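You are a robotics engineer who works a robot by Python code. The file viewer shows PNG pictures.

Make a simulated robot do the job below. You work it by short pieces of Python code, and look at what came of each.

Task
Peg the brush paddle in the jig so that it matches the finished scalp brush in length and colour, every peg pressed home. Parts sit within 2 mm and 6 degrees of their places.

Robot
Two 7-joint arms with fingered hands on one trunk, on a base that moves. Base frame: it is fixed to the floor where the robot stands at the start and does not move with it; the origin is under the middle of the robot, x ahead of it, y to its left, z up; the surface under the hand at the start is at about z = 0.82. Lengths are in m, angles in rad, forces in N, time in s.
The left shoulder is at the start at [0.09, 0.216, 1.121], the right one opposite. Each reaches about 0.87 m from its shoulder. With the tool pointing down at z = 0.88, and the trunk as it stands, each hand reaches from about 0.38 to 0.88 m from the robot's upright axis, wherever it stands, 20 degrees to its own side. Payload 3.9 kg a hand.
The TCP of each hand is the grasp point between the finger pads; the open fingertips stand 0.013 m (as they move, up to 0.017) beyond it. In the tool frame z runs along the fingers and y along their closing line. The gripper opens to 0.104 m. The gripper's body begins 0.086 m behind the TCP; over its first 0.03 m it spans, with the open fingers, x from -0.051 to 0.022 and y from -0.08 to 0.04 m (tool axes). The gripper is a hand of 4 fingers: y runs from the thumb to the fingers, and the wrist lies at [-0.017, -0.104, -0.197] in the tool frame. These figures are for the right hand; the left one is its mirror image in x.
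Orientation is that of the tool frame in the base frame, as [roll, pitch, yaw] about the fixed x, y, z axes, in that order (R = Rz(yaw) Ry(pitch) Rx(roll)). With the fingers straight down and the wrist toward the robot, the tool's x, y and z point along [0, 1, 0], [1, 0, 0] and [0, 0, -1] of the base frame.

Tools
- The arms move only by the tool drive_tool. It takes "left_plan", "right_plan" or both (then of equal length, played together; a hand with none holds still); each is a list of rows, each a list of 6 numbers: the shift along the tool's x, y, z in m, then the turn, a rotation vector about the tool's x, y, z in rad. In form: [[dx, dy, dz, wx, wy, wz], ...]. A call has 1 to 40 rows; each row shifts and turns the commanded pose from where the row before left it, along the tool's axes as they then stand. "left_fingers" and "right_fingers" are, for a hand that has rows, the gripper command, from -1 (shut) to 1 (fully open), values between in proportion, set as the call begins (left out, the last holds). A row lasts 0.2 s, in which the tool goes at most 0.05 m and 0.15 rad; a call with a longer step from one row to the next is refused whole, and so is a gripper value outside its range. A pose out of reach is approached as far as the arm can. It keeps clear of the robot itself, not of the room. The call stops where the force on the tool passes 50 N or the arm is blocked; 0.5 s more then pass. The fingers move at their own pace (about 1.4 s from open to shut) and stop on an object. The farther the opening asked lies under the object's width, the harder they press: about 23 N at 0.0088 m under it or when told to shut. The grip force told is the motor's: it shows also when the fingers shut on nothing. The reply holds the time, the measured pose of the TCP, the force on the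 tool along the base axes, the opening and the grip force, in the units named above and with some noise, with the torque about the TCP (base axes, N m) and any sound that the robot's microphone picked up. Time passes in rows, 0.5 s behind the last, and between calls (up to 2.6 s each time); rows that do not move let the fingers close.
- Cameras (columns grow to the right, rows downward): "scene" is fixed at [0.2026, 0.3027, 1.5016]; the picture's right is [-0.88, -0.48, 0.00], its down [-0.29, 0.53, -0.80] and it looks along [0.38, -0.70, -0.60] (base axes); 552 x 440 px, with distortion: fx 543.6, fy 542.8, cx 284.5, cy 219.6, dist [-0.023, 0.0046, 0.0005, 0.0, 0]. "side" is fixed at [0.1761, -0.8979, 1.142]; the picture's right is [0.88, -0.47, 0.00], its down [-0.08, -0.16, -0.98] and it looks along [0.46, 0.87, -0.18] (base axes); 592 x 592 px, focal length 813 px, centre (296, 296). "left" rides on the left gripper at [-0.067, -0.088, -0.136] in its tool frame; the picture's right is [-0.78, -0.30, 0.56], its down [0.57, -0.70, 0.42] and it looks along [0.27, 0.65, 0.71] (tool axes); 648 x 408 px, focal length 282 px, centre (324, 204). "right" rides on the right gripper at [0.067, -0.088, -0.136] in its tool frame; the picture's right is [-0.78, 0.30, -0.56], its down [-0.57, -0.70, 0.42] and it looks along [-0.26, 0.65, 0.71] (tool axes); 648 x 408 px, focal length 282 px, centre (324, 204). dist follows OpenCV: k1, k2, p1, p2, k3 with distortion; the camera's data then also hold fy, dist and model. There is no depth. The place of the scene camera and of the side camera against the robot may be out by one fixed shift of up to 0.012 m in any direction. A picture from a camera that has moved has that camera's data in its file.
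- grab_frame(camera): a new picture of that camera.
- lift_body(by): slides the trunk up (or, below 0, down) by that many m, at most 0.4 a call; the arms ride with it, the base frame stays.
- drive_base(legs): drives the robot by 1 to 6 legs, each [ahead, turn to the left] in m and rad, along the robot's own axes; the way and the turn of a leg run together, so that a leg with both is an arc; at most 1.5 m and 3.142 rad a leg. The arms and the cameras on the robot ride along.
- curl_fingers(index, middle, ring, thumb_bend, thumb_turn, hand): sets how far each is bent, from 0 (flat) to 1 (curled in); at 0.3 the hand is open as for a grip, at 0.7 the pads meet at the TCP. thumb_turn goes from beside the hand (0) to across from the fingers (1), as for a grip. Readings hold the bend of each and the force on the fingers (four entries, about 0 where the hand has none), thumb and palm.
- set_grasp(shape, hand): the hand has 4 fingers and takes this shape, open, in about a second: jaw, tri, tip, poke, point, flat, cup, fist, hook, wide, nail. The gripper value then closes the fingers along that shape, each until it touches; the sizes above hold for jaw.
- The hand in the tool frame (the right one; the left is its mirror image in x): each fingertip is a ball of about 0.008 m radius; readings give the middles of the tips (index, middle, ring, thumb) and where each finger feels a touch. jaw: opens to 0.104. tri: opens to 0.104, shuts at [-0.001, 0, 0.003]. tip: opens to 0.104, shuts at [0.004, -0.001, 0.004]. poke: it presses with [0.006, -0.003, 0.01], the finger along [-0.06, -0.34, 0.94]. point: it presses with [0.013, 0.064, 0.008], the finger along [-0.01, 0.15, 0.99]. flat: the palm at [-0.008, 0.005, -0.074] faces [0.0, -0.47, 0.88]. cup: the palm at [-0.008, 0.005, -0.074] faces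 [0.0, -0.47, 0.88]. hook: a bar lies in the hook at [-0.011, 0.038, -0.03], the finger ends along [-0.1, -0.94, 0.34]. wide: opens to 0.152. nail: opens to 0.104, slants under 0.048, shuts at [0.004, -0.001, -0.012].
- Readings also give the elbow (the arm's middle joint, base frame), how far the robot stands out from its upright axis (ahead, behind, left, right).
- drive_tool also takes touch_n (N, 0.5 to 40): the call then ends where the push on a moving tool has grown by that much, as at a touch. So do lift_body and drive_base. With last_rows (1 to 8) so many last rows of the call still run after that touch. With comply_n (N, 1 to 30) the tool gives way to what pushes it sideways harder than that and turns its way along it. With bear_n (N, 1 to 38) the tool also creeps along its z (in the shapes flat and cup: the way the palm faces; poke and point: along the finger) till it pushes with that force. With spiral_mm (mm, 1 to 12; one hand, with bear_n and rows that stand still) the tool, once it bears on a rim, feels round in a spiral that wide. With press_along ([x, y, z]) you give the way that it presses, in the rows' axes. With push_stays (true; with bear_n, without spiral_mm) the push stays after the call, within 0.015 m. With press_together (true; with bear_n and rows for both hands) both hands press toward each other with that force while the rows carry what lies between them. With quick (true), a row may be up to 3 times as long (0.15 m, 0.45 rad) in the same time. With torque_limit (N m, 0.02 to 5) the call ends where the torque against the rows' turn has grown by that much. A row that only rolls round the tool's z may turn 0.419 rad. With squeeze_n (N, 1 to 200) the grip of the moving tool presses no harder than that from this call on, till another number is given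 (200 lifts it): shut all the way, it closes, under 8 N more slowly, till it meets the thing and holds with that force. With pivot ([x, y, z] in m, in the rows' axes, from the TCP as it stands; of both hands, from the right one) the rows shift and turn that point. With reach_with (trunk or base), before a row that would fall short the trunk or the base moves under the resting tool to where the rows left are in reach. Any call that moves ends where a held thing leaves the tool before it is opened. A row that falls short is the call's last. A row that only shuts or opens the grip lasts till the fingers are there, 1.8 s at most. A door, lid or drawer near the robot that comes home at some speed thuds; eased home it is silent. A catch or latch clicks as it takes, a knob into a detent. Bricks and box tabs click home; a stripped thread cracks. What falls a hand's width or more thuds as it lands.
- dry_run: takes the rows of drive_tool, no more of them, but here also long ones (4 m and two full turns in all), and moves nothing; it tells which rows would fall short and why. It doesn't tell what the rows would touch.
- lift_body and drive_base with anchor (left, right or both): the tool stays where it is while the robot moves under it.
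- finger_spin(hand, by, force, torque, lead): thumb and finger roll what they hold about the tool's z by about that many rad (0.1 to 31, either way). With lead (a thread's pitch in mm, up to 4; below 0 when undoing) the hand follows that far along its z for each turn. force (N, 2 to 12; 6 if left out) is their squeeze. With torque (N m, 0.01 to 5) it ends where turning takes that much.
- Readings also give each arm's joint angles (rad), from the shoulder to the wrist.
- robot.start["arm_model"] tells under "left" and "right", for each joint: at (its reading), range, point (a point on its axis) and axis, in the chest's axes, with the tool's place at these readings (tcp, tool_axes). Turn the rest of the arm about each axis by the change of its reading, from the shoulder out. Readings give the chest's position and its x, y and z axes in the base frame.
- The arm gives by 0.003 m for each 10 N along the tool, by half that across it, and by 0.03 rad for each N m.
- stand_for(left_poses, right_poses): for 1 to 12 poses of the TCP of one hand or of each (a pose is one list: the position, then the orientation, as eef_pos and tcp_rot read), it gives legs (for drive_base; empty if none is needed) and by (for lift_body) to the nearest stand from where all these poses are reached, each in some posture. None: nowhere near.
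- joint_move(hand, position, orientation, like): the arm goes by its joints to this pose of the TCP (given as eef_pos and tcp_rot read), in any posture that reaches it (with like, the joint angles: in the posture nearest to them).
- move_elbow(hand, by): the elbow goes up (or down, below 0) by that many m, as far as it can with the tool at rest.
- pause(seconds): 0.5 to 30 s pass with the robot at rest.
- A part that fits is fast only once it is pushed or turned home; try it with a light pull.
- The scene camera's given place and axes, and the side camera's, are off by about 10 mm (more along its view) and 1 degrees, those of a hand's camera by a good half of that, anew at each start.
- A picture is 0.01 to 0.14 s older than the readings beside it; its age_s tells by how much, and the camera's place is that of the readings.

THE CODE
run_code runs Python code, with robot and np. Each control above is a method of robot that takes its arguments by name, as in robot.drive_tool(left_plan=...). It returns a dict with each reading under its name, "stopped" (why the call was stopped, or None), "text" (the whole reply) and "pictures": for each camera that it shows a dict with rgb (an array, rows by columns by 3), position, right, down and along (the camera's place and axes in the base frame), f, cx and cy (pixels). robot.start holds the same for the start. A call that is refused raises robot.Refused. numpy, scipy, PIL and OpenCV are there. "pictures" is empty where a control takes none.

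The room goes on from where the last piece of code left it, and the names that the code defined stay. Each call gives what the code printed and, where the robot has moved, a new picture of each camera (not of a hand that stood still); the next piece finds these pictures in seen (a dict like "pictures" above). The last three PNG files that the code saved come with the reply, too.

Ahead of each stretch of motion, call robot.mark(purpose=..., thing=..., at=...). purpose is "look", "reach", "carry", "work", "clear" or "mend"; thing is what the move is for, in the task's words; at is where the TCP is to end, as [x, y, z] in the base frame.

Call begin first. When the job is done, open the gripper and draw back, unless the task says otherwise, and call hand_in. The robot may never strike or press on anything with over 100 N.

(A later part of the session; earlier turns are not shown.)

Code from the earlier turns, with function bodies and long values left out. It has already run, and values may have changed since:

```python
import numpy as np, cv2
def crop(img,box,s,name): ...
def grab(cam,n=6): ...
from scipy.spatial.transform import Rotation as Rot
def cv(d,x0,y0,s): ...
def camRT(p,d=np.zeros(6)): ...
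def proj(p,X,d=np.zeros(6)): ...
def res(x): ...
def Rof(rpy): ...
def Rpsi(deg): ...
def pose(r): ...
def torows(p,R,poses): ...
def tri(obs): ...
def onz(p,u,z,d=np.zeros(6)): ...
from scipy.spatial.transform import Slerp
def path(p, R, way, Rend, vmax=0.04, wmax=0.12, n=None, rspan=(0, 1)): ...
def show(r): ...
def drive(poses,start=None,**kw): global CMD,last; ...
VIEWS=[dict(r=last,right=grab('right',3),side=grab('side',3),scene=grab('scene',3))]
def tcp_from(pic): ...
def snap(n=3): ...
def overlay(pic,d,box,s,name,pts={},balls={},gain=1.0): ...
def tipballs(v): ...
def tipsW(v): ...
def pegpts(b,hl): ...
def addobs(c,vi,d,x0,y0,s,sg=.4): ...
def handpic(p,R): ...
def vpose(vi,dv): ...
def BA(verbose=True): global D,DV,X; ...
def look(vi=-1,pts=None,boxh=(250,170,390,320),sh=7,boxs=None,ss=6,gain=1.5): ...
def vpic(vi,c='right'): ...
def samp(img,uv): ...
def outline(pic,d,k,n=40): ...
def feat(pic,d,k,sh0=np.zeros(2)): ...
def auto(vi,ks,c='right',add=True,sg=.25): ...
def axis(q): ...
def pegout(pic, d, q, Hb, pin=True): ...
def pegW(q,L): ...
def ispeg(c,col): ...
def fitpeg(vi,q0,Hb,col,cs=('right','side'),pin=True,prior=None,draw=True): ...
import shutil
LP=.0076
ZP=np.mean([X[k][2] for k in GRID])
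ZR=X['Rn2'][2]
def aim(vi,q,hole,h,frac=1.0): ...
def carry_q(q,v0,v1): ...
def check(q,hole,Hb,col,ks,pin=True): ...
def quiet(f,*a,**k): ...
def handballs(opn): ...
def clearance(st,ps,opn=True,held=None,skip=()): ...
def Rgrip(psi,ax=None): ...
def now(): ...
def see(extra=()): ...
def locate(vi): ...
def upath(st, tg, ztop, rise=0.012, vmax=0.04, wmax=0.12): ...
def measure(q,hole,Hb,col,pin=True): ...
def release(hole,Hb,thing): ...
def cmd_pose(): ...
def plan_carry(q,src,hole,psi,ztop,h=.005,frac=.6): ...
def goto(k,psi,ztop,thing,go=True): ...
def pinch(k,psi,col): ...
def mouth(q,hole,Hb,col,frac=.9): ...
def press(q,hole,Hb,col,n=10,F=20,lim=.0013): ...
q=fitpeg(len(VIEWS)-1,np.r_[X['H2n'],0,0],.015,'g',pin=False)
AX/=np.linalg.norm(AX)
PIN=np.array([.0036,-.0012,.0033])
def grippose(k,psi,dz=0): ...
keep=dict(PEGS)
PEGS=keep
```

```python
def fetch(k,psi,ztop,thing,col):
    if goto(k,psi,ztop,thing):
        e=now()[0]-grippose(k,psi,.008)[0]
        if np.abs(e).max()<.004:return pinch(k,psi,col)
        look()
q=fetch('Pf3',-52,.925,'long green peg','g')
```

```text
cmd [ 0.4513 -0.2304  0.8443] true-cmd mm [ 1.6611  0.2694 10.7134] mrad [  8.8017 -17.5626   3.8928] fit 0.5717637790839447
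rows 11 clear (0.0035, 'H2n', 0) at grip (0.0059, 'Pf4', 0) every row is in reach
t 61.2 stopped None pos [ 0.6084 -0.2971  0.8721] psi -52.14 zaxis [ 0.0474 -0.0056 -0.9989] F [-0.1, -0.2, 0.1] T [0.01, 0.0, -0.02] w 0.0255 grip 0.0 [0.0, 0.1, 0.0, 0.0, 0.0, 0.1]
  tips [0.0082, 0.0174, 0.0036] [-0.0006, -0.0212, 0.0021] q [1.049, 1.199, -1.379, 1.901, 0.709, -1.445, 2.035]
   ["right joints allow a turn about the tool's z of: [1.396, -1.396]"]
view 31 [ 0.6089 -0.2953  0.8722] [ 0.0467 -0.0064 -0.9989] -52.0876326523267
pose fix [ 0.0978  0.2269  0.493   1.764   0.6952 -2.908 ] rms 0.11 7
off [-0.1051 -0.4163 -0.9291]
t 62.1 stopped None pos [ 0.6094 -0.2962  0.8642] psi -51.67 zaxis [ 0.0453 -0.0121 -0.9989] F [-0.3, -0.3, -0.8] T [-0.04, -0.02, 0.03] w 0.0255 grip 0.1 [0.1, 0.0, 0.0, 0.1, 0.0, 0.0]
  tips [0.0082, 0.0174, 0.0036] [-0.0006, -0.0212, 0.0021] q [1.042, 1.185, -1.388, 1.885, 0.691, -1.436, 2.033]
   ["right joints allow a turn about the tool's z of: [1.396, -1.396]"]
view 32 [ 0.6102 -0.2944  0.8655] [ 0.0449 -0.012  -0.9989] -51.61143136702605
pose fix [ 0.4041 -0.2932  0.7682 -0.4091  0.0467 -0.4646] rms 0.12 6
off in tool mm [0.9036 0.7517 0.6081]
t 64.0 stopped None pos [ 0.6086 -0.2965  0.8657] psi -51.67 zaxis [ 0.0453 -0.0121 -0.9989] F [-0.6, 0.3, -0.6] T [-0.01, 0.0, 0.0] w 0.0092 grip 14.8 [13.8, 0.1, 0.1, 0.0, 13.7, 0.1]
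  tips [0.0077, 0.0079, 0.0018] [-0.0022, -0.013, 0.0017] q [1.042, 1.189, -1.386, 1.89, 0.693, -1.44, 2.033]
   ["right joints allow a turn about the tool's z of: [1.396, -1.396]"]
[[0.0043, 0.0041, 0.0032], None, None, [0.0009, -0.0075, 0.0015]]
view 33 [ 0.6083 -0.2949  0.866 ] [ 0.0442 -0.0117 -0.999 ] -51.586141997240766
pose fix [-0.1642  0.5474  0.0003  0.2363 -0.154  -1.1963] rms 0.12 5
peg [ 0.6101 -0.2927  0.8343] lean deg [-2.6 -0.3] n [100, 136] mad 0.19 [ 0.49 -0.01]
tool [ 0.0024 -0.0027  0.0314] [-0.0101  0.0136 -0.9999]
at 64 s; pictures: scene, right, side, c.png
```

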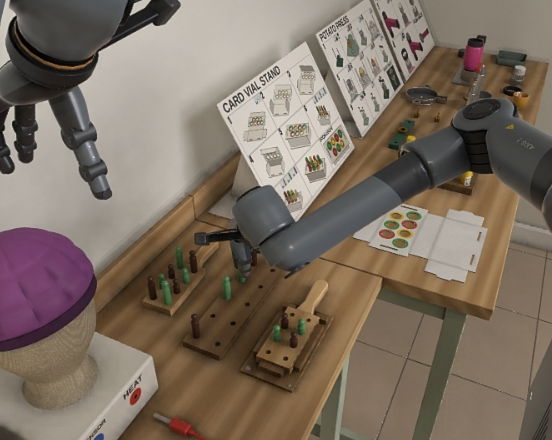

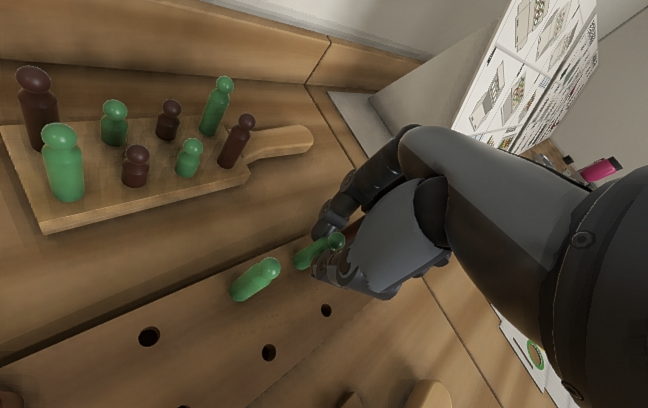

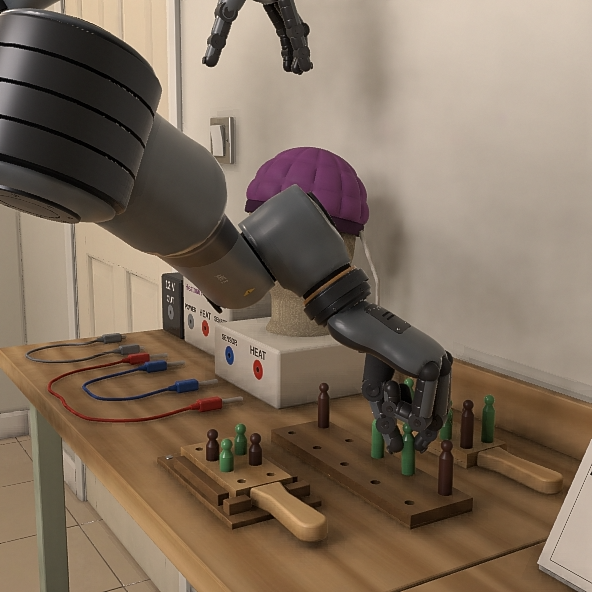

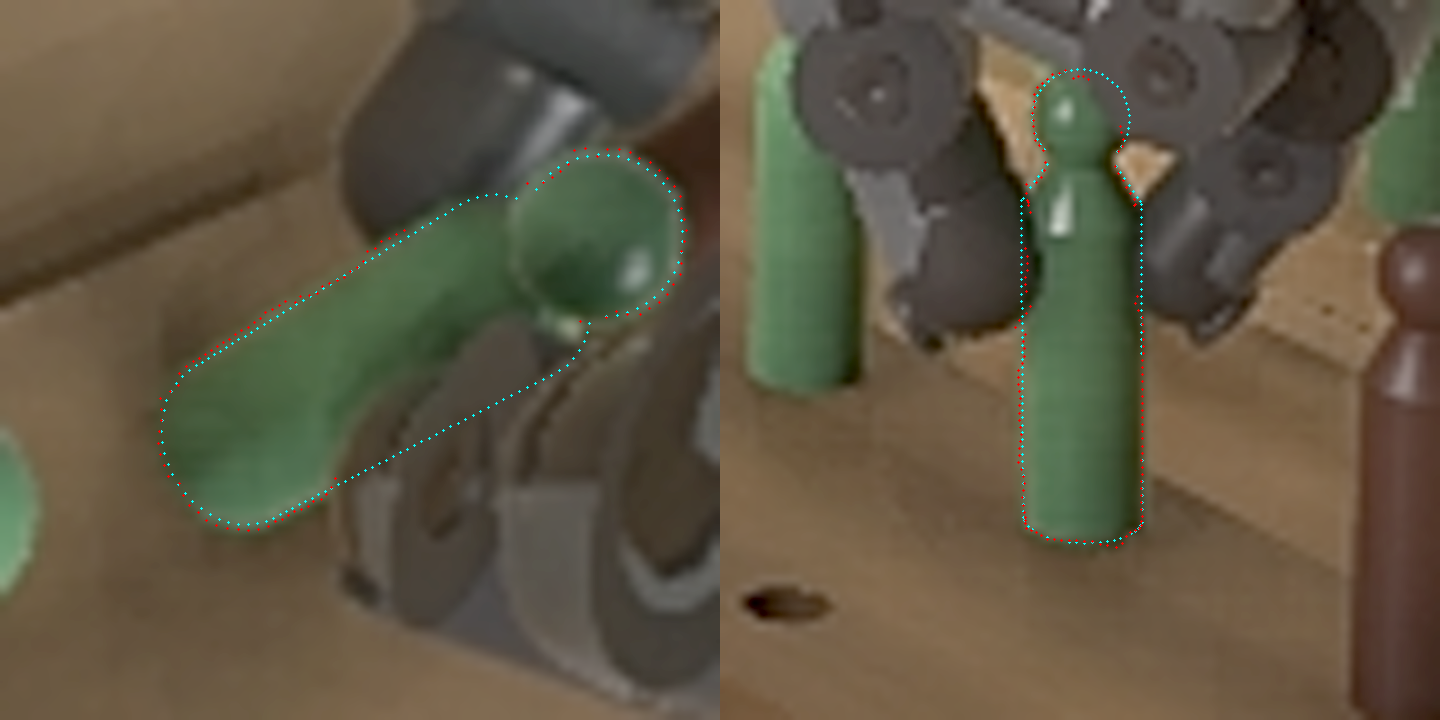

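```python
def carry(q,src,hole,psi,ztop,thing,col,h=.006):
    pn,Rn=now();a=Rn.T@axis(q);s=Rn.T@(q[:3]-pn);L=(.0033-s[2])/a[2];pc=s+L*a
    a2=np.array([.025+.2*a[0],.015+.8*a[1],-1.]);a2/=np.linalg.norm(a2);e=pc-(L+LP)*a2
    R=Rgrip(psi,a2);st=cmd_pose()
    tg=(np.r_[X[hole][:2],ZP+h]-R@e-[0,.0007,0],R);ps=upath(st,tg,ztop,rise=.015,vmax=.038)
    c=clearance(st,ps,False,e[2],skip=(src,));d=robot.dry_run(right_plan=torows(*st,ps))['text'].split('\n')[0];print('rows',len(ps),'clear',c,d)
    if c[0]<.004 or 'every row' not in d:print('NOT MOVED');return q
    robot.mark(purpose="carry",thing=thing,at=(tg[0]-[0,0,h+LP]).tolist())
    r=drive(ps,start=st);Hb=PEGS.pop(src)[2];print(r.get('right_touch'))
    q2=np.r_[pn+Rn@(pc-L*a2),(Rn@a2)[:2]/(Rn@a2)[2]]
    return measure(q2,hole,Hb,col)
q=carry(q,'Pf3','H3f',-52,.935,'long green peg','g')
```

```text
cmd [ 0.6082 -0.2961  0.8663] true-cmd mm [ 0.2561  0.1095 -0.5788] mrad [ 1.3941 -2.0706 -0.5101] fit 0.4689582835348372
rows 10 clear (0.0079, 'Pf4', 0) every row is in reach
t 66.5 stopped None pos [ 0.484  -0.2589  0.8869] psi -52.11 zaxis [ 0.0345 -0.0068 -0.9994] F [0.2, 0.0, 0.5] T [0.01, 0.01, -0.02] w 0.0092 grip 14.6 [15.0, 0.0, 0.0, 0.0, 15.0, 0.0]
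  tips [0.0076, 0.0095, 0.0023] [-0.0007, -0.0128, 0.0016] q [1.002, 1.382, -1.421, 2.381, 0.67, -1.63, 2.271]
   ["right joints allow a turn about the tool's z of: [0.873, -1.396]"]
[[0.0062, 0.0037, 0.0034], None, None, [0.002, -0.0082, 0.002]]
view 34 [ 0.4841 -0.2573  0.8874] [ 0.0338 -0.007  -0.9994] -51.99746408645255
pose fix [-1.0163  0.5291  0.6387  0.6403  1.4373  0.9583] rms 0.28 12
peg [ 0.4849 -0.2543  0.856 ] lean deg [-0.6  0.2] n [105, 147] mad 0.26 [ 0.03 -0.11]
expected [ 0.4833 -0.2552  0.8562] [ 0.1 -0. ] tool [ 0.0033 -0.0028  0.0315] [ 0.0164  0.0159 -0.9997]
pin end - hole [1.1415 0.6332 6.0127] shoulder [ 1.0629  0.6611 13.6123]
at 66 s; pictures: scene, right, side, c.png
```

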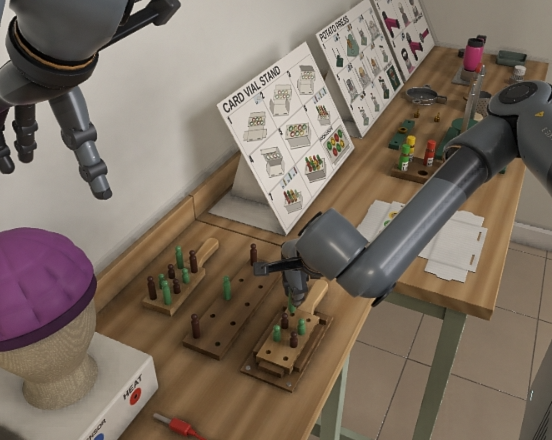

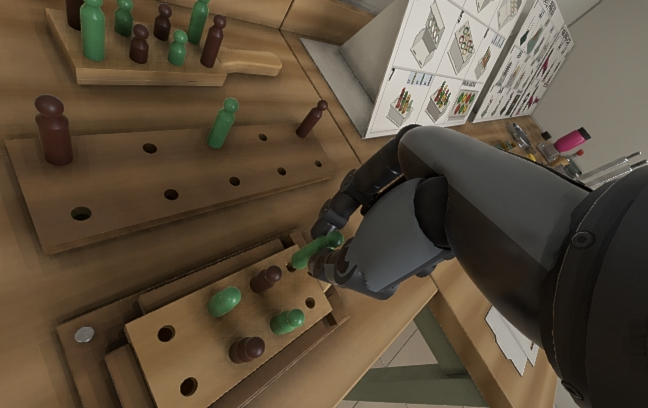

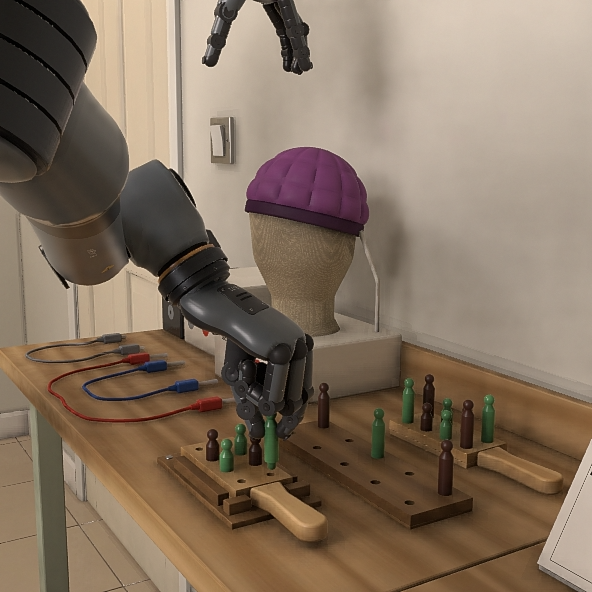

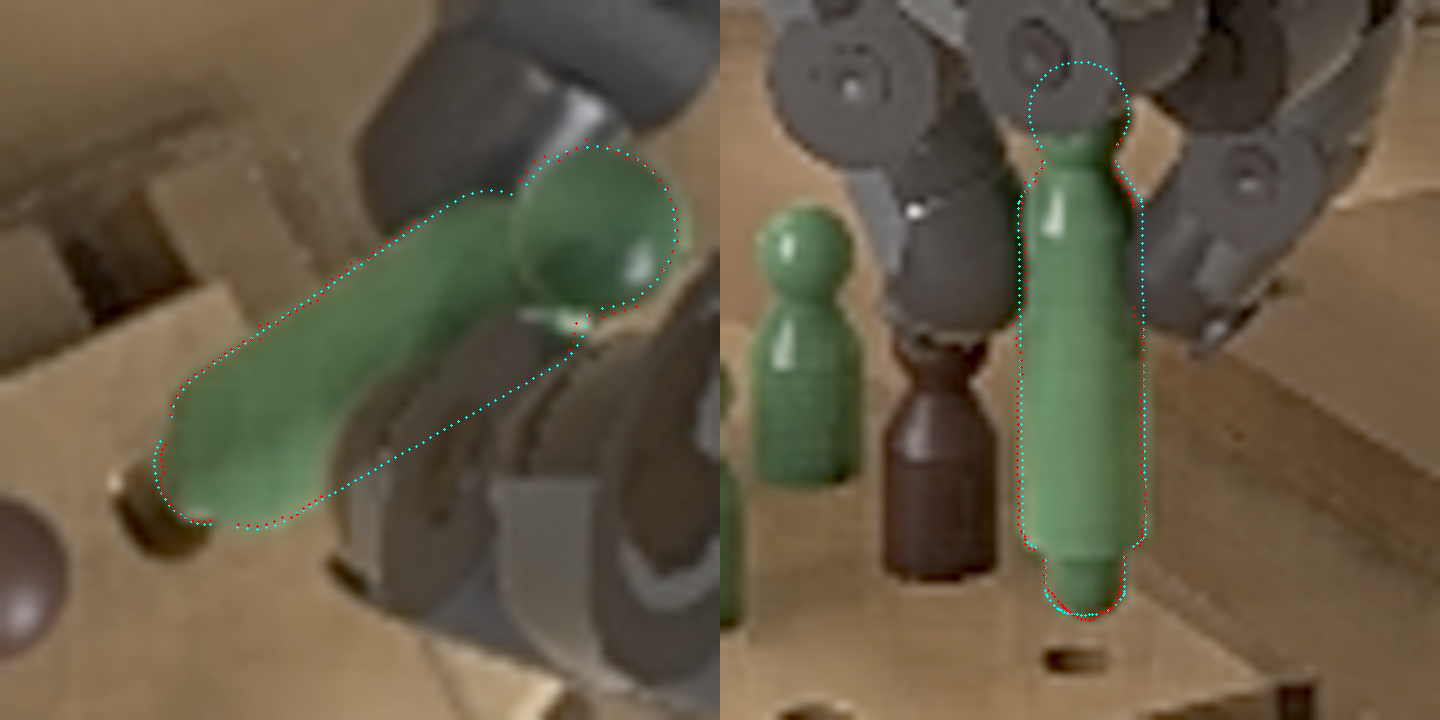

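```python
def seat(q,hole,col,thing):
    e=X[hole]-q[:3];robot.mark(purpose="work",thing=thing,at=(now()[0]+e).tolist())
    q=mouth(q,hole,.035,col);shutil.copy('c.png','a.png')
    return press(q,hole,.035,col)
q=seat(q,'H3f','g','long green peg')
```

```text
clear (0.0125, 'H2f', 2)
t 67.3 stopped None pos [ 0.4825 -0.2588  0.8823] psi -52.03 zaxis [ 0.023  -0.0018 -0.9997] F [0.0, 0.3, 1.7] T [-0.01, 0.0, 0.01] w 0.0092 grip 15.4 [15.0, 0.0, 0.0, 0.0, 15.3, 0.0]
  tips [0.0076, 0.0095, 0.0023] [-0.0007, -0.0128, 0.0016] q [0.997, 1.379, -1.422, 2.372, 0.674, -1.621, 2.265]
   ["right joints allow a turn about the tool's z of: [0.873, -1.396]"]
view 35 [ 0.4823 -0.2572  0.8822] [ 0.0233 -0.0019 -0.9997] -52.028676427369426
pose fix [ 0.0561 -0.5041 -0.0519  0.5558  0.8153  0.7615] rms 0.27 9
peg [ 0.4842 -0.2546  0.8509] lean deg [-0.2 -1. ] n [108, 143] mad 0.19 [-0.02 -0.01]
expected [ 0.4842 -0.2551  0.8507] [ 0.  -0.1] tool [ 0.0036 -0.0031  0.0314] [ 0.0035  0.0269 -0.9996]
pin end - hole [0.3167 0.496  0.859 ] shoulder [0.2949 0.3611 8.4578]
t 69.4 stopped None pos [ 0.4841 -0.2581  0.8711] psi -52.00 zaxis [ 0.0378 -0.0029 -0.9993] F [-1.6, 1.0, 18.8] T [0.11, -0.01, -0.07] w 0.0105 grip 15.1 [15.2, 0.0, 0.0, 0.1, 17.0, 0.1]
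  tips [0.0063, 0.008, 0.0029] [-0.0017, -0.0135, 0.002] q [0.972, 1.356, -1.436, 2.346, 0.63, -1.609, 2.278]
   ["right joints allow a turn about the tool's z of: [0.873, -1.396]", 'heard: snap']
[[0.0059, 0.0043, 0.0028], None, None, [0.0003, -0.0072, 0.0022]] [-0.78, 0.28, 14.29]
view 36 [ 0.4842 -0.2569  0.8719] [ 0.038  -0.005  -0.9993] -52.08795696897983
pose fix [-0.0557 -0.0099  0.1742  0.0943 -0.0675  0.2099] rms 0.25 8
peg [ 0.4841 -0.2543  0.8425] lean deg [ 1.8 -0.1] n [103, 107] mad 0.17 [0.09 0.03]
expected [ 0.4862 -0.2535  0.8399] [-1.1 -0.9] tool [ 0.0016 -0.0037  0.0287] [ 0.0515  0.0466 -0.9976]
pin end - hole [ 0.0058  0.7039 -7.4866] shoulder [0.2444 0.6874 0.1096]
at 69 s; pictures: scene, right, side, a.png, c.png
```

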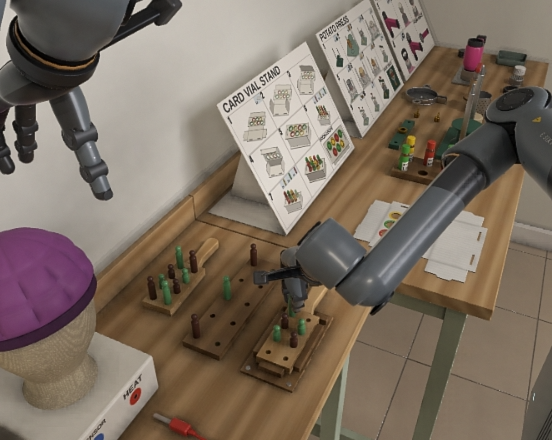

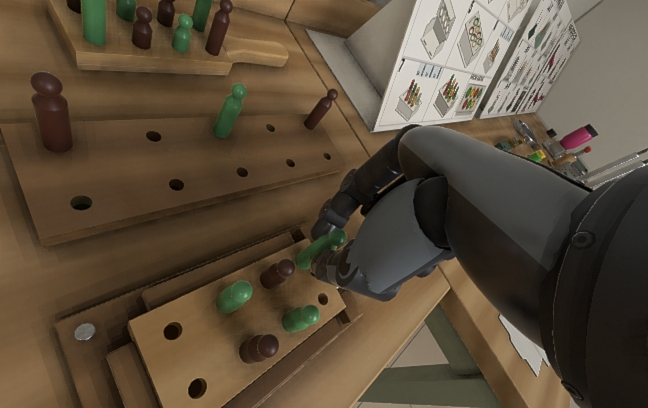

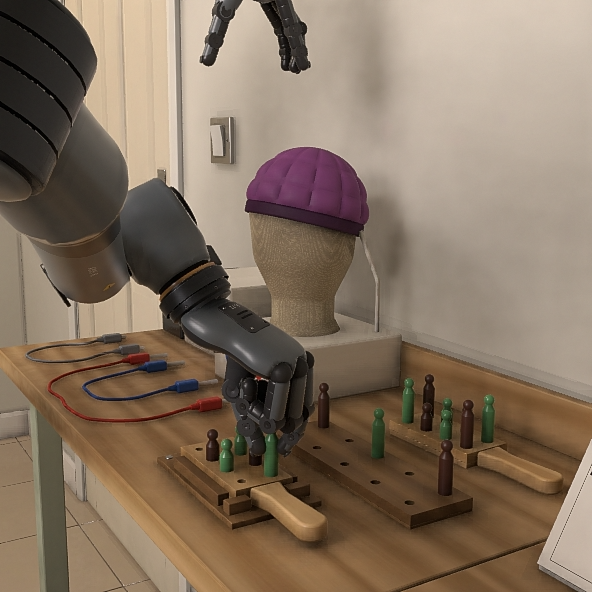

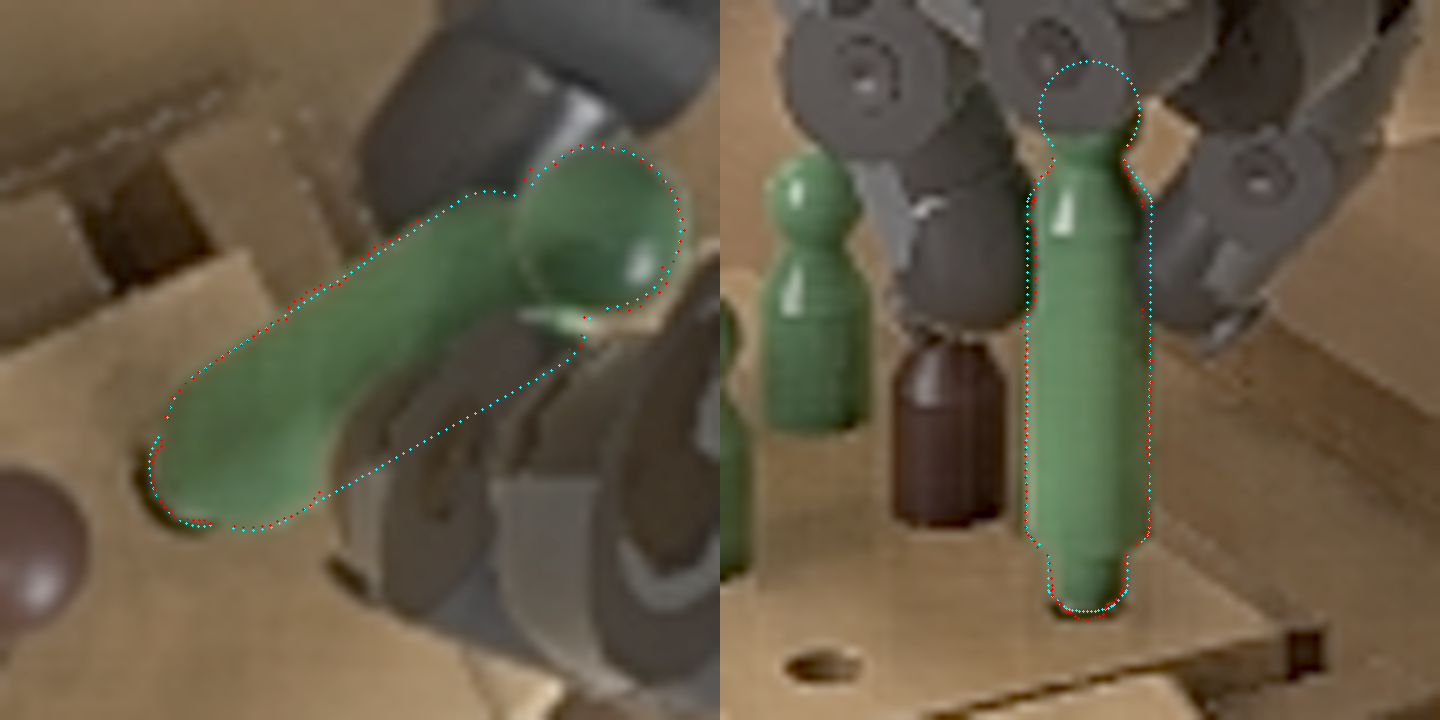

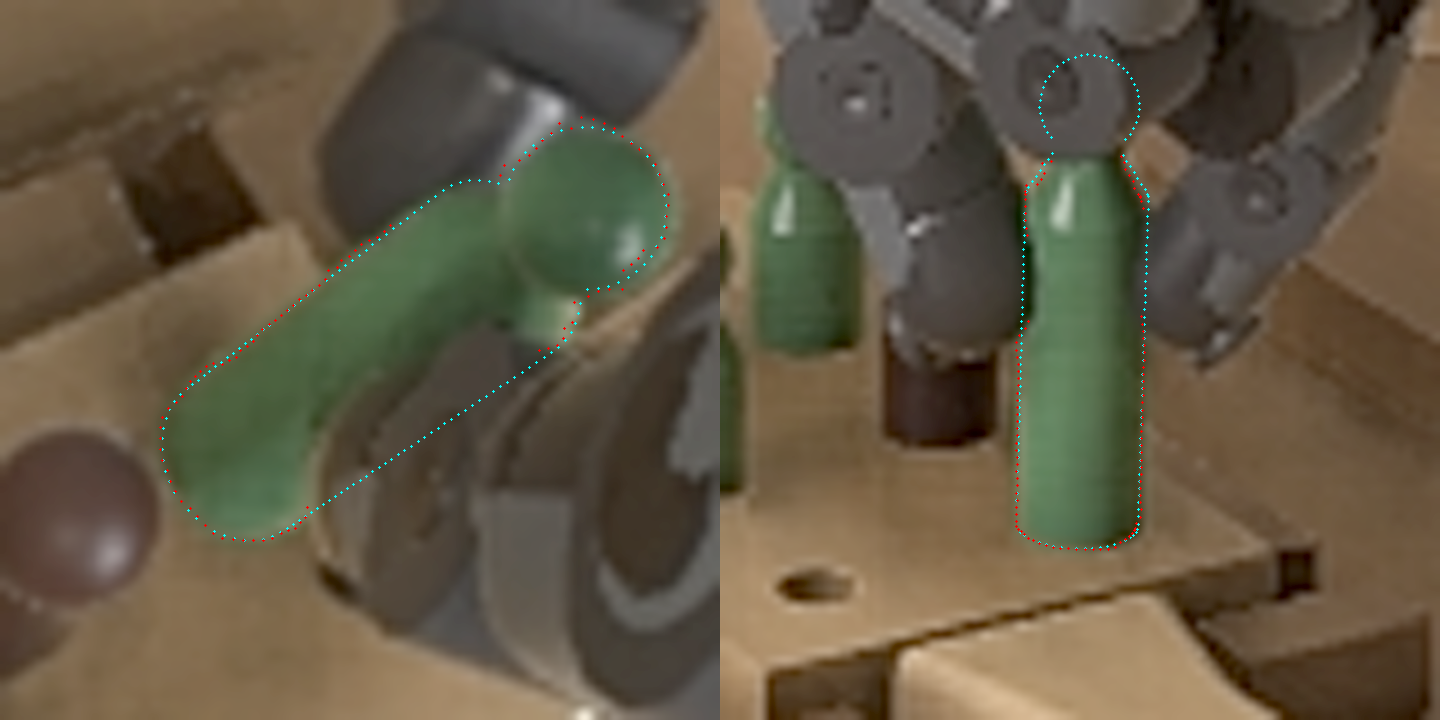

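```python
release('H3f',.035,'long green peg')
q=fitpeg(len(VIEWS)-1,np.r_[X['H3f'],0,0],.035,'g',pin=False,draw=False);print((q[:3]-X['H3f'])*1000)
q=fetch('Pf4',-52,.94,'long brown peg','b')
auto(len(VIEWS)-1,['H0f','H0n','H3n'],c='side',add=False)
```

```text
t 72.3 stopped None pos [ 0.4852 -0.2578  0.8727] psi -51.88 zaxis [ 0.037  -0.0034 -0.9993] F [0.7, -0.5, 0.3] T [0.02, 0.0, 0.02] w 0.0214 grip 0.0 [0.0, 0.0, 0.0, 0.1, 0.0, 0.0]
  tips [0.0078, 0.0179, 0.0036] [0.0003, -0.0205, 0.0034] q [0.974, 1.358, -1.429, 2.353, 0.634, -1.616, 2.278]
   ["right joints allow a turn about the tool's z of: [0.873, -1.396]"]
view 37 [ 0.4847 -0.256   0.8732] [ 0.0378 -0.0041 -0.9993] -51.91227884163045
pose fix [ 0.2906 -0.3696  0.0453 -0.5974 -0.4522 -3.895 ] rms 0.29 9
peg [ 0.4845 -0.2539  0.8425] lean deg [ 2.1 -0.8] n [116, 134] mad 0.19 [-0.17  0.03]
[0.5991 1.0422 0.1133]
cmd [ 0.4827 -0.2594  0.861 ] true-cmd mm [ 2.8373  1.272  11.7381] mrad [ -0.9588 -10.4604  -3.5846] fit 0.3913570252328871
rows 11 clear (0.0033, 'H3f', 0) at grip (0.0653, 'Pf2', 0) every row is in reach
t 75.0 stopped None pos [ 0.6106 -0.3447  0.8736] psi -52.12 zaxis [ 0.0429 -0.0079 -0.999 ] F [-0.9, -0.8, 0.0] T [0.03, 0.02, -0.05] w 0.0214 grip 0.1 [0.1, 0.0, 0.1, 0.0, 0.0, 0.0]
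  tips [0.0078, 0.0179, 0.0036] [0.0003, -0.0205, 0.0034] q [1.026, 1.295, -1.367, 1.883, 0.724, -1.356, 1.962]
   ["right joints allow a turn about the tool's z of: [1.571, -1.222]"]
view 38 [ 0.6111 -0.3435  0.8742] [ 0.0455 -0.0097 -0.9989] -52.05382340288548
pose fix [-0.3653 -0.4255  0.3954 -0.564  -0.5699 -2.1686] rms 0.33 4
off [-1.1627  1.1057  0.4733]
t 75.8 stopped None pos [ 0.6132 -0.3474  0.8647] psi -52.12 zaxis [ 0.0429 -0.0079 -0.999 ] F [-0.1, -0.1, 0.4] T [0.01, 0.01, 0.01] w 0.0214 grip 0.0 [0.1, 0.0, 0.0, 0.0, 0.0, 0.0]
  tips [0.0078, 0.0179, 0.0036] [0.0003, -0.0205, 0.0034] q [1.038, 1.286, -1.401, 1.862, 0.719, -1.332, 1.974]
   ["right joints allow a turn about the tool's z of: [1.571, -1.222]"]
view 39 [ 0.6138 -0.3465  0.8663] [ 0.044  -0.0087 -0.999 ] -52.05785767312253
pose fix [ 0.1111 -0.2173  0.2429  0.0021 -0.4343 -0.3013] rms 0.14 4
off in tool mm [0.6408 2.2485 0.6725]
t 77.2 stopped None pos [ 0.6116 -0.3455  0.8652] psi -52.07 zaxis [ 0.0445 -0.0066 -0.999 ] F [1.3, -0.1, 0.2] T [0.01, -0.03, -0.03] w 0.0051 grip 15.2 [14.8, 0.0, 0.0, 0.0, 13.9, 0.1]
  tips [0.0071, 0.009, 0.0045] [-0.0034, -0.0121, 0.0013] q [1.037, 1.288, -1.4, 1.869, 0.717, -1.335, 1.977]
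   ["right joints allow a turn about the tool's z of: [1.571, -1.222]"]
[[0.0051, 0.0047, 0.0037], None, None, [0.0005, -0.0076, 0.0033]]
view 40 [ 0.6114 -0.3441  0.8654] [ 0.046  -0.0063 -0.9989] -52.10707212295194
drop ['S3n']
few features
peg [ 0.6133 -0.3423  0.8336] lean deg [-1.9 -2.4] n [104, 134] mad 0.18 [-0.14 -0.07]
tool [ 0.0023 -0.0026  0.0316] [-0.0198  0.0452 -0.9988]
H0f shift [ 0.81 -1.94] dr -0.39 ok 0.78 mad 0.63 SKIP
H0n shift [-0.56  0.04] dr -0.19 ok 1.00 mad 0.08 
H3n shift [ 0.29 -0.16] dr -0.25 ok 1.00 mad 0.12
at 77 s; pictures: scene, right, side, c.png
```

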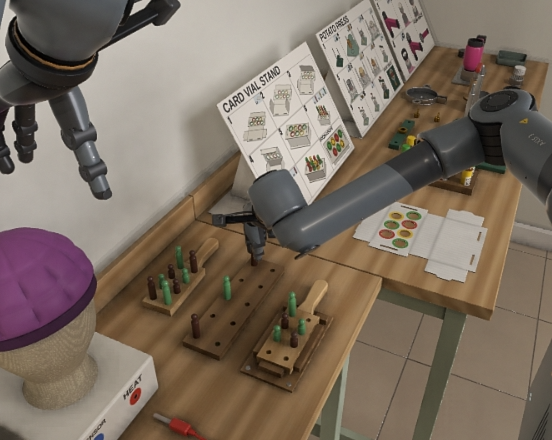

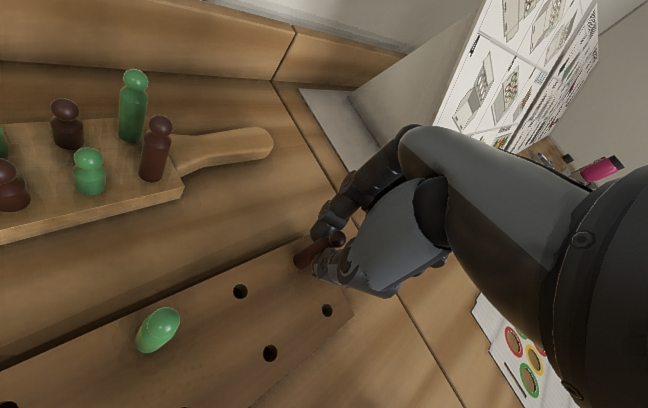

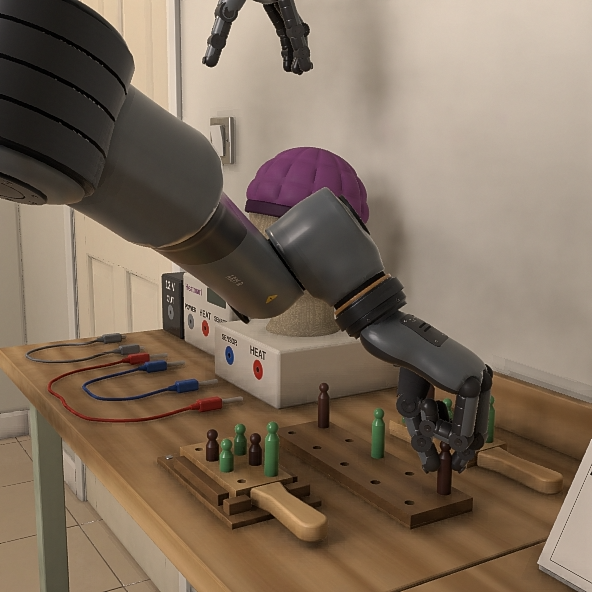

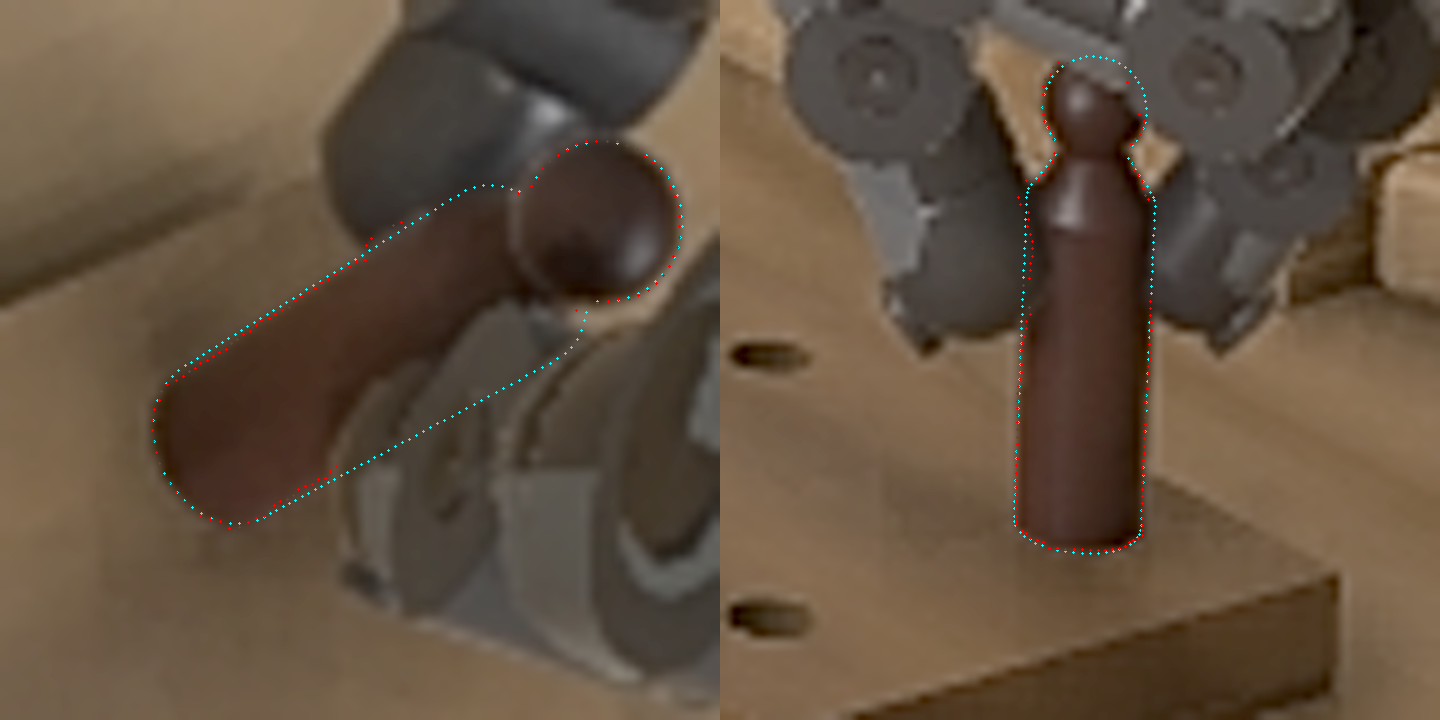

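```python
def addrack(*ks):
    for k in ks:X['R'+k[1:]]=np.r_[X[k][:2],ZR]
addrack('Pn0','Pn1','Pn3','Pn4','Pf3')
q=carry(q,'Pf4','H3n',-57,.955,'long brown peg','b')
```

```text
cmd [ 0.6119 -0.3464  0.8651] true-cmd mm [-0.3184  0.8957  0.1468] mrad [ 2.3375  2.8943 -3.2619] fit 0.41064548477502955
rows 13 clear (0.0068, 'H3f', 12) every row is in reach
t 80.3 stopped None pos [ 0.4525 -0.2597  0.8884] psi -56.77 zaxis [ 0.0461 -0.0338 -0.9984] F [0.4, -0.5, 0.5] T [-0.01, 0.0, -0.01] w 0.0048 grip 15.1 [15.8, 0.1, 0.1, 0.1, 15.8, 0.0]
  tips [0.0071, 0.009, 0.0045] [-0.0011, -0.0112, 0.0033] q [0.817, 1.358, -1.257, 2.463, 0.625, -1.799, 2.33]
   ["right joints allow a turn about the tool's z of: [0.698, -1.571]"]
[[0.0067, 0.0048, 0.0038], None, None, [0.0011, -0.0068, 0.0036]]
view 41 [ 0.4526 -0.2581  0.8874] [ 0.0476 -0.0342 -0.9983] -56.84860961518708
drop ['H0f']
pose fix [-0.3381  0.8221  0.0905 -0.043   0.7973 -2.5471] rms 0.29 10
peg [ 0.4532 -0.2575  0.8569] lean deg [0.6 1.8] n [83, 159] mad 0.23 [-0.23 -0.3 ]
expected [ 0.4531 -0.257   0.8568] [0.  0.2] tool [ 0.001  -0.0022  0.0315] [ 0.046   0.0328 -0.9984]
pin end - hole [-0.8318 -1.1232  6.9167] shoulder [-0.7465 -0.8833 14.5124]
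at 80 s; pictures: scene, right, side, c.png
```

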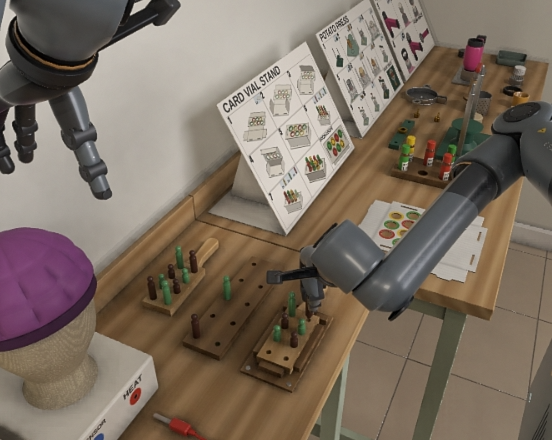

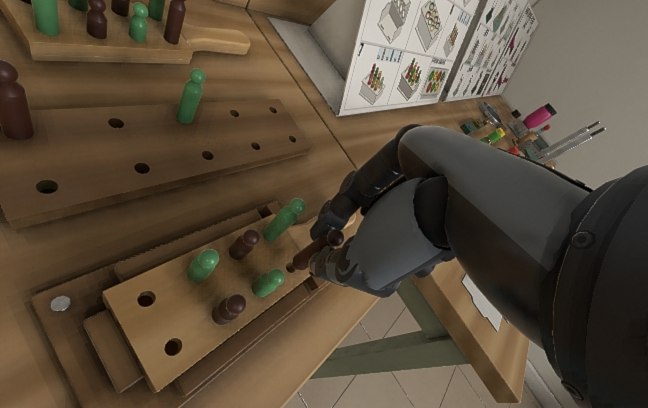

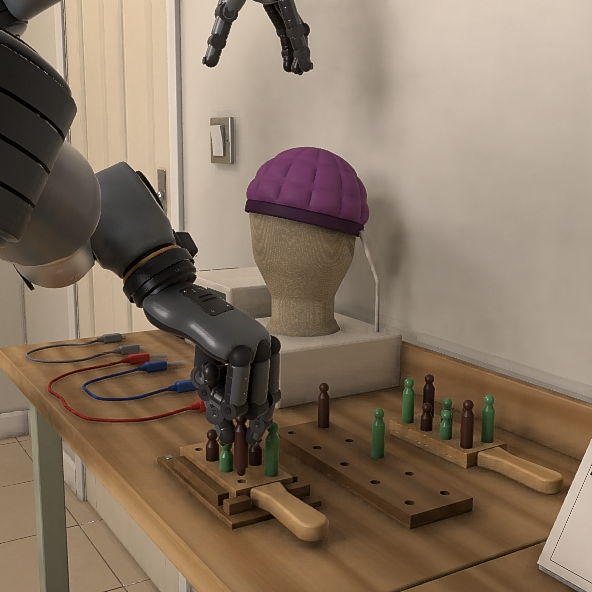

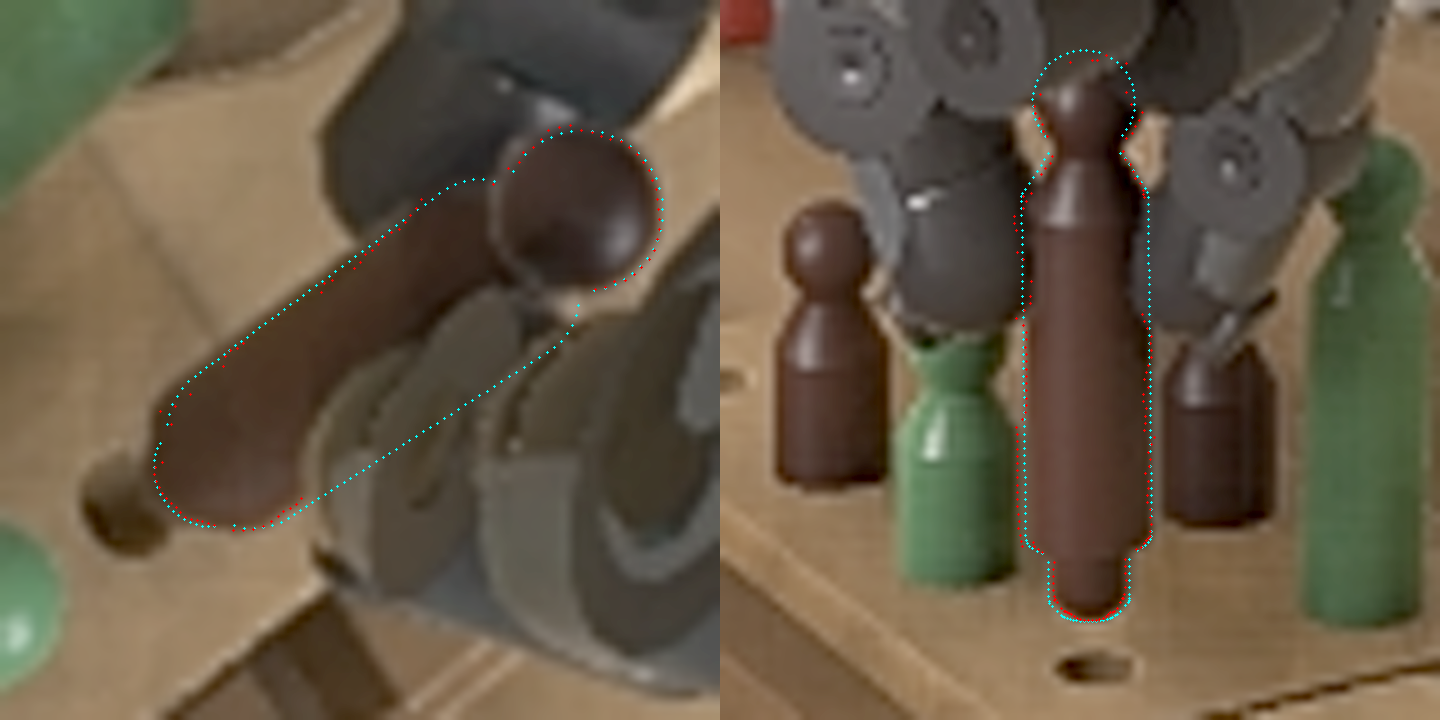

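```python
vi=len(VIEWS)-1
auto(vi,['H0f','H0n','H3n','Rf1','Rn2','Rn0','Rn1','Rn3','Rn4','Rf3','Pf2'],add=False)
auto(vi,['H0f','H0n','H3n','Rf1','Rn2'],c='side',add=False)
pts={k:X[k] for k in X if k[0] in 'HR'};pts.update({k+'b':X[k]+[0,0,PEGS[k][2]+.0095] for k in PEGS if k[0]=='H'})
overlay(vpic(vi),D['right'],(120,180,350,370),5,'a.png',pts,{},1.5)
overlay(vpic(vi,'side'),D['side'],(170,400,310,510),8,'b.png',pts,{},1.5)
```

```text
H0f shift [-0.46  1.29] dr -0.08 ok 1.00 mad 0.08 
H0n shift [0.21 0.76] dr -0.16 ok 1.00 mad 0.09 
H3n shift [-0.8  0.1] dr -0.42 ok 0.90 mad 0.09 
Rf1 shift [0.1  0.21] dr 0.27 ok 1.00 mad 0.08 
Rn2 shift [ 0.02 -0.02] dr 0.18 ok 1.00 mad 0.03 
Rn0 shift [ 0.15 -0.19] dr 0.53 ok 1.00 mad 0.12 
Rn1 shift [ 0.29 -0.22] dr 0.25 ok 1.00 mad 0.06 
Rn3 shift [-0.13 -0.02] dr -0.03 ok 1.00 mad 0.07 
Rn4 shift [-0.13 -0.08] dr -0.03 ok 1.00 mad 0.05 
Rf3 shift [-0.23 -0.12] dr 0.07 ok 1.00 mad 0.05 
Pf2 shift [-0.07 -0.05] dr 0.01 ok 1.00 mad 0.18 
H0f shift [0.22 3.3 ] dr 0.35 ok 0.88 mad 0.46 SKIP
H0n shift [-0.58  0.04] dr -0.19 ok 1.00 mad 0.08 
H3n shift [ 0.34 -0.18] dr -0.23 ok 1.00 mad 0.12 
Rf1 shift [ 0.09 -0.04] dr 0.03 ok 1.00 mad 0.07 
Rn2 shift [ 0.19 -0.05] dr 0.02 ok 1.00 mad 0.10
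at 80 s; pictures: a.png, b.png
```

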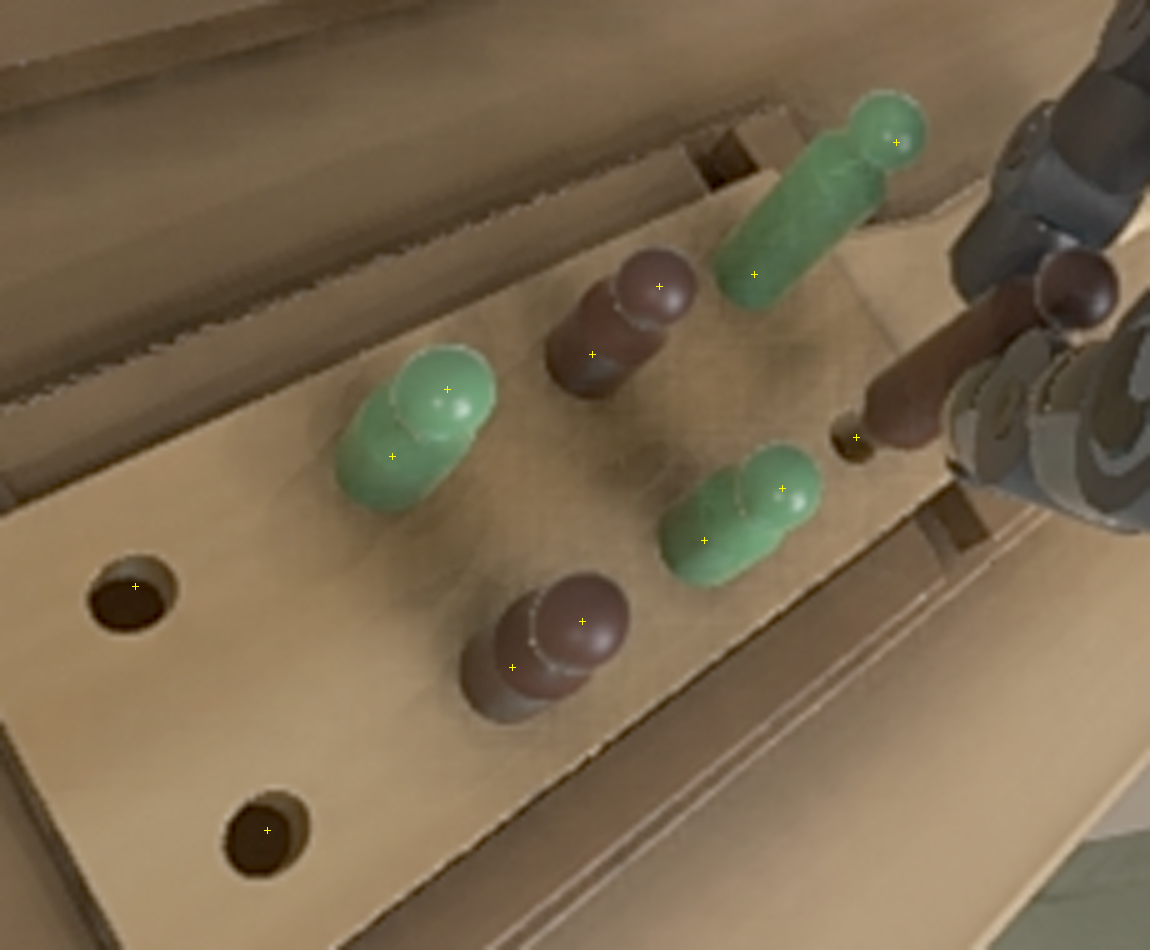

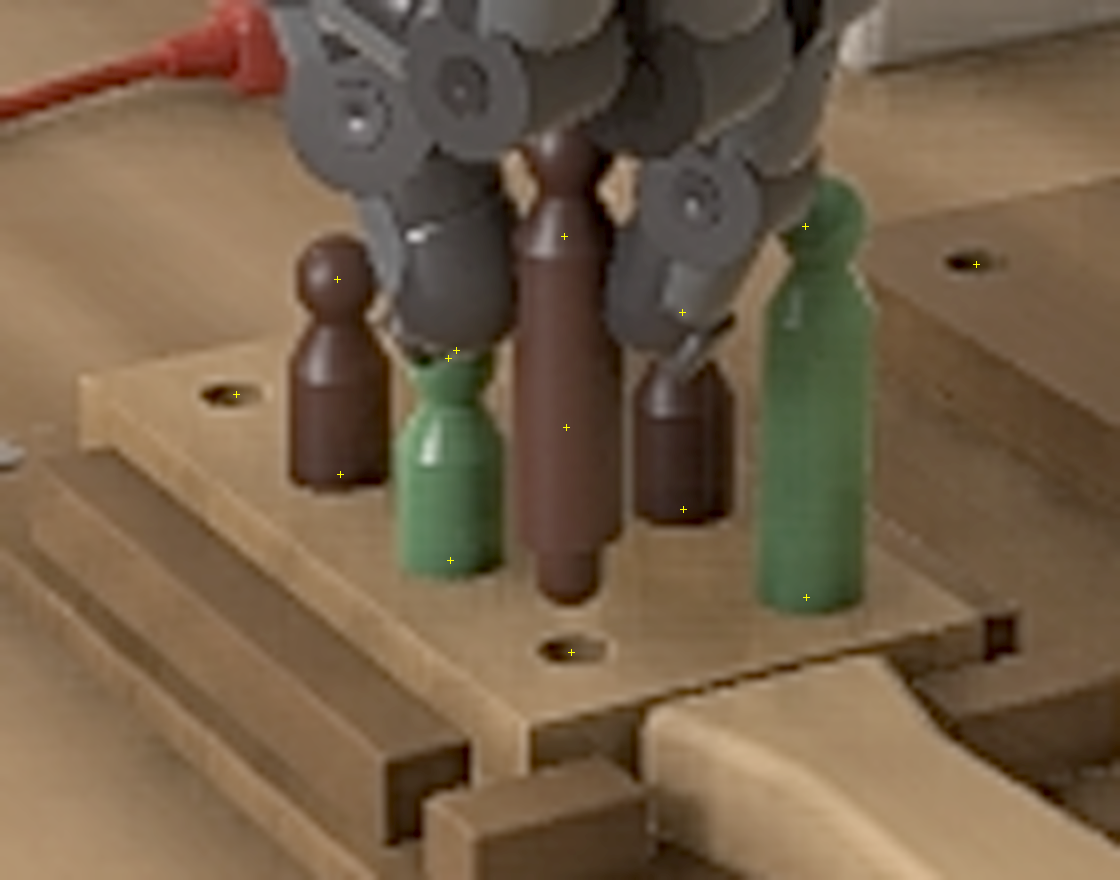

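```python
def rehole(k,vi):
    pic=vpic(vi);f=feat(pic,D['right'],k);n=onz(pic,f[0],X[k][2],D['right']);print(k,(n-X[k])*1000);return n
for k in ['H3n','H0n','H0f']:
    X[k]=X[k]+.8*(rehole(k,vi)-X[k])
q=seat(q,'H3n','b','long brown peg')
```

```text
H3n [0.2376 0.6784 0.    ]
H0n [-0.4029  0.0553  0.    ]
H0f [-0.5524  0.4386  0.    ]
clear (0.0049, 'H3f', 2)
t 81.2 stopped None pos [ 0.4542 -0.2585  0.8817] psi -56.85 zaxis [ 0.0558 -0.0012 -0.9984] F [0.2, -0.2, 1.2] T [-0.03, 0.01, 0.01] w 0.0048 grip 15.1 [16.1, 0.0, 0.0, 0.0, 16.2, 0.0]
  tips [0.008, 0.0087, 0.004] [0.0, -0.0116, 0.003] q [0.796, 1.368, -1.255, 2.457, 0.611, -1.752, 2.339]
   ["right joints allow a turn about the tool's z of: [0.698, -1.571]"]
view 42 [ 0.4537 -0.2566  0.8827] [ 0.0554 -0.001  -0.9985] -56.77530273540059
pose fix [-0.8662  0.4755 -0.0345 -0.0068 -0.3987 -0.5644] rms 0.25 11
peg [ 0.4539 -0.2556  0.8507] lean deg [1.5 0.6] n [78, 141] mad 0.31 [-0.1  -0.15]
expected [ 0.4547 -0.2557  0.8502] [ 0.  -0.1] tool [ 0.0004 -0.0027  0.0309] [ 0.0742  0.038  -0.9965]
pin end - hole [-0.3962  0.4134  0.6866] shoulder [-0.1921  0.4897  8.2835]
t 83.5 stopped None pos [ 0.4547 -0.2597  0.8793] psi -56.85 zaxis [ 0.0712 -0.003  -0.9975] F [-0.6, -2.5, 20.5] T [0.05, -0.05, -0.09] w 0.0051 grip 14.5 [17.0, 0.0, 0.0, 0.1, 18.0, 0.1]
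  tips [0.008, 0.0087, 0.004] [-0.0032, -0.011, 0.0025] q [0.785, 1.363, -1.258, 2.445, 0.583, -1.744, 2.344]
   ["right joints allow a turn about the tool's z of: [0.698, -1.571]"]
[[0.0064, 0.0055, 0.0036], None, None, [0.0004, -0.0058, 0.0035]] [-0.38, -1.37, 18.03]
view 43 [ 0.4549 -0.2573  0.8808] [ 0.0701 -0.0037 -0.9975] -56.92304248084671
pose fix [-0.0088  1.0422 -0.0066  0.4301  0.6847 -2.5615] rms 0.19 10
peg [ 0.4558 -0.2545  0.8498] lean deg [ 0.3 -5.5] n [84, 101] mad 0.24 [-0.16 -0.23]
expected [ 0.4557 -0.2563  0.8483] [0.7 0.7] tool [ 0.0015 -0.0041  0.0295] [ 0.0099  0.1237 -0.9923]
pin end - hole [ 1.6348  2.3428 -0.2003] shoulder [1.6773 1.6169 7.3649]
at 84 s; pictures: scene, right, side, a.png, c.png
```

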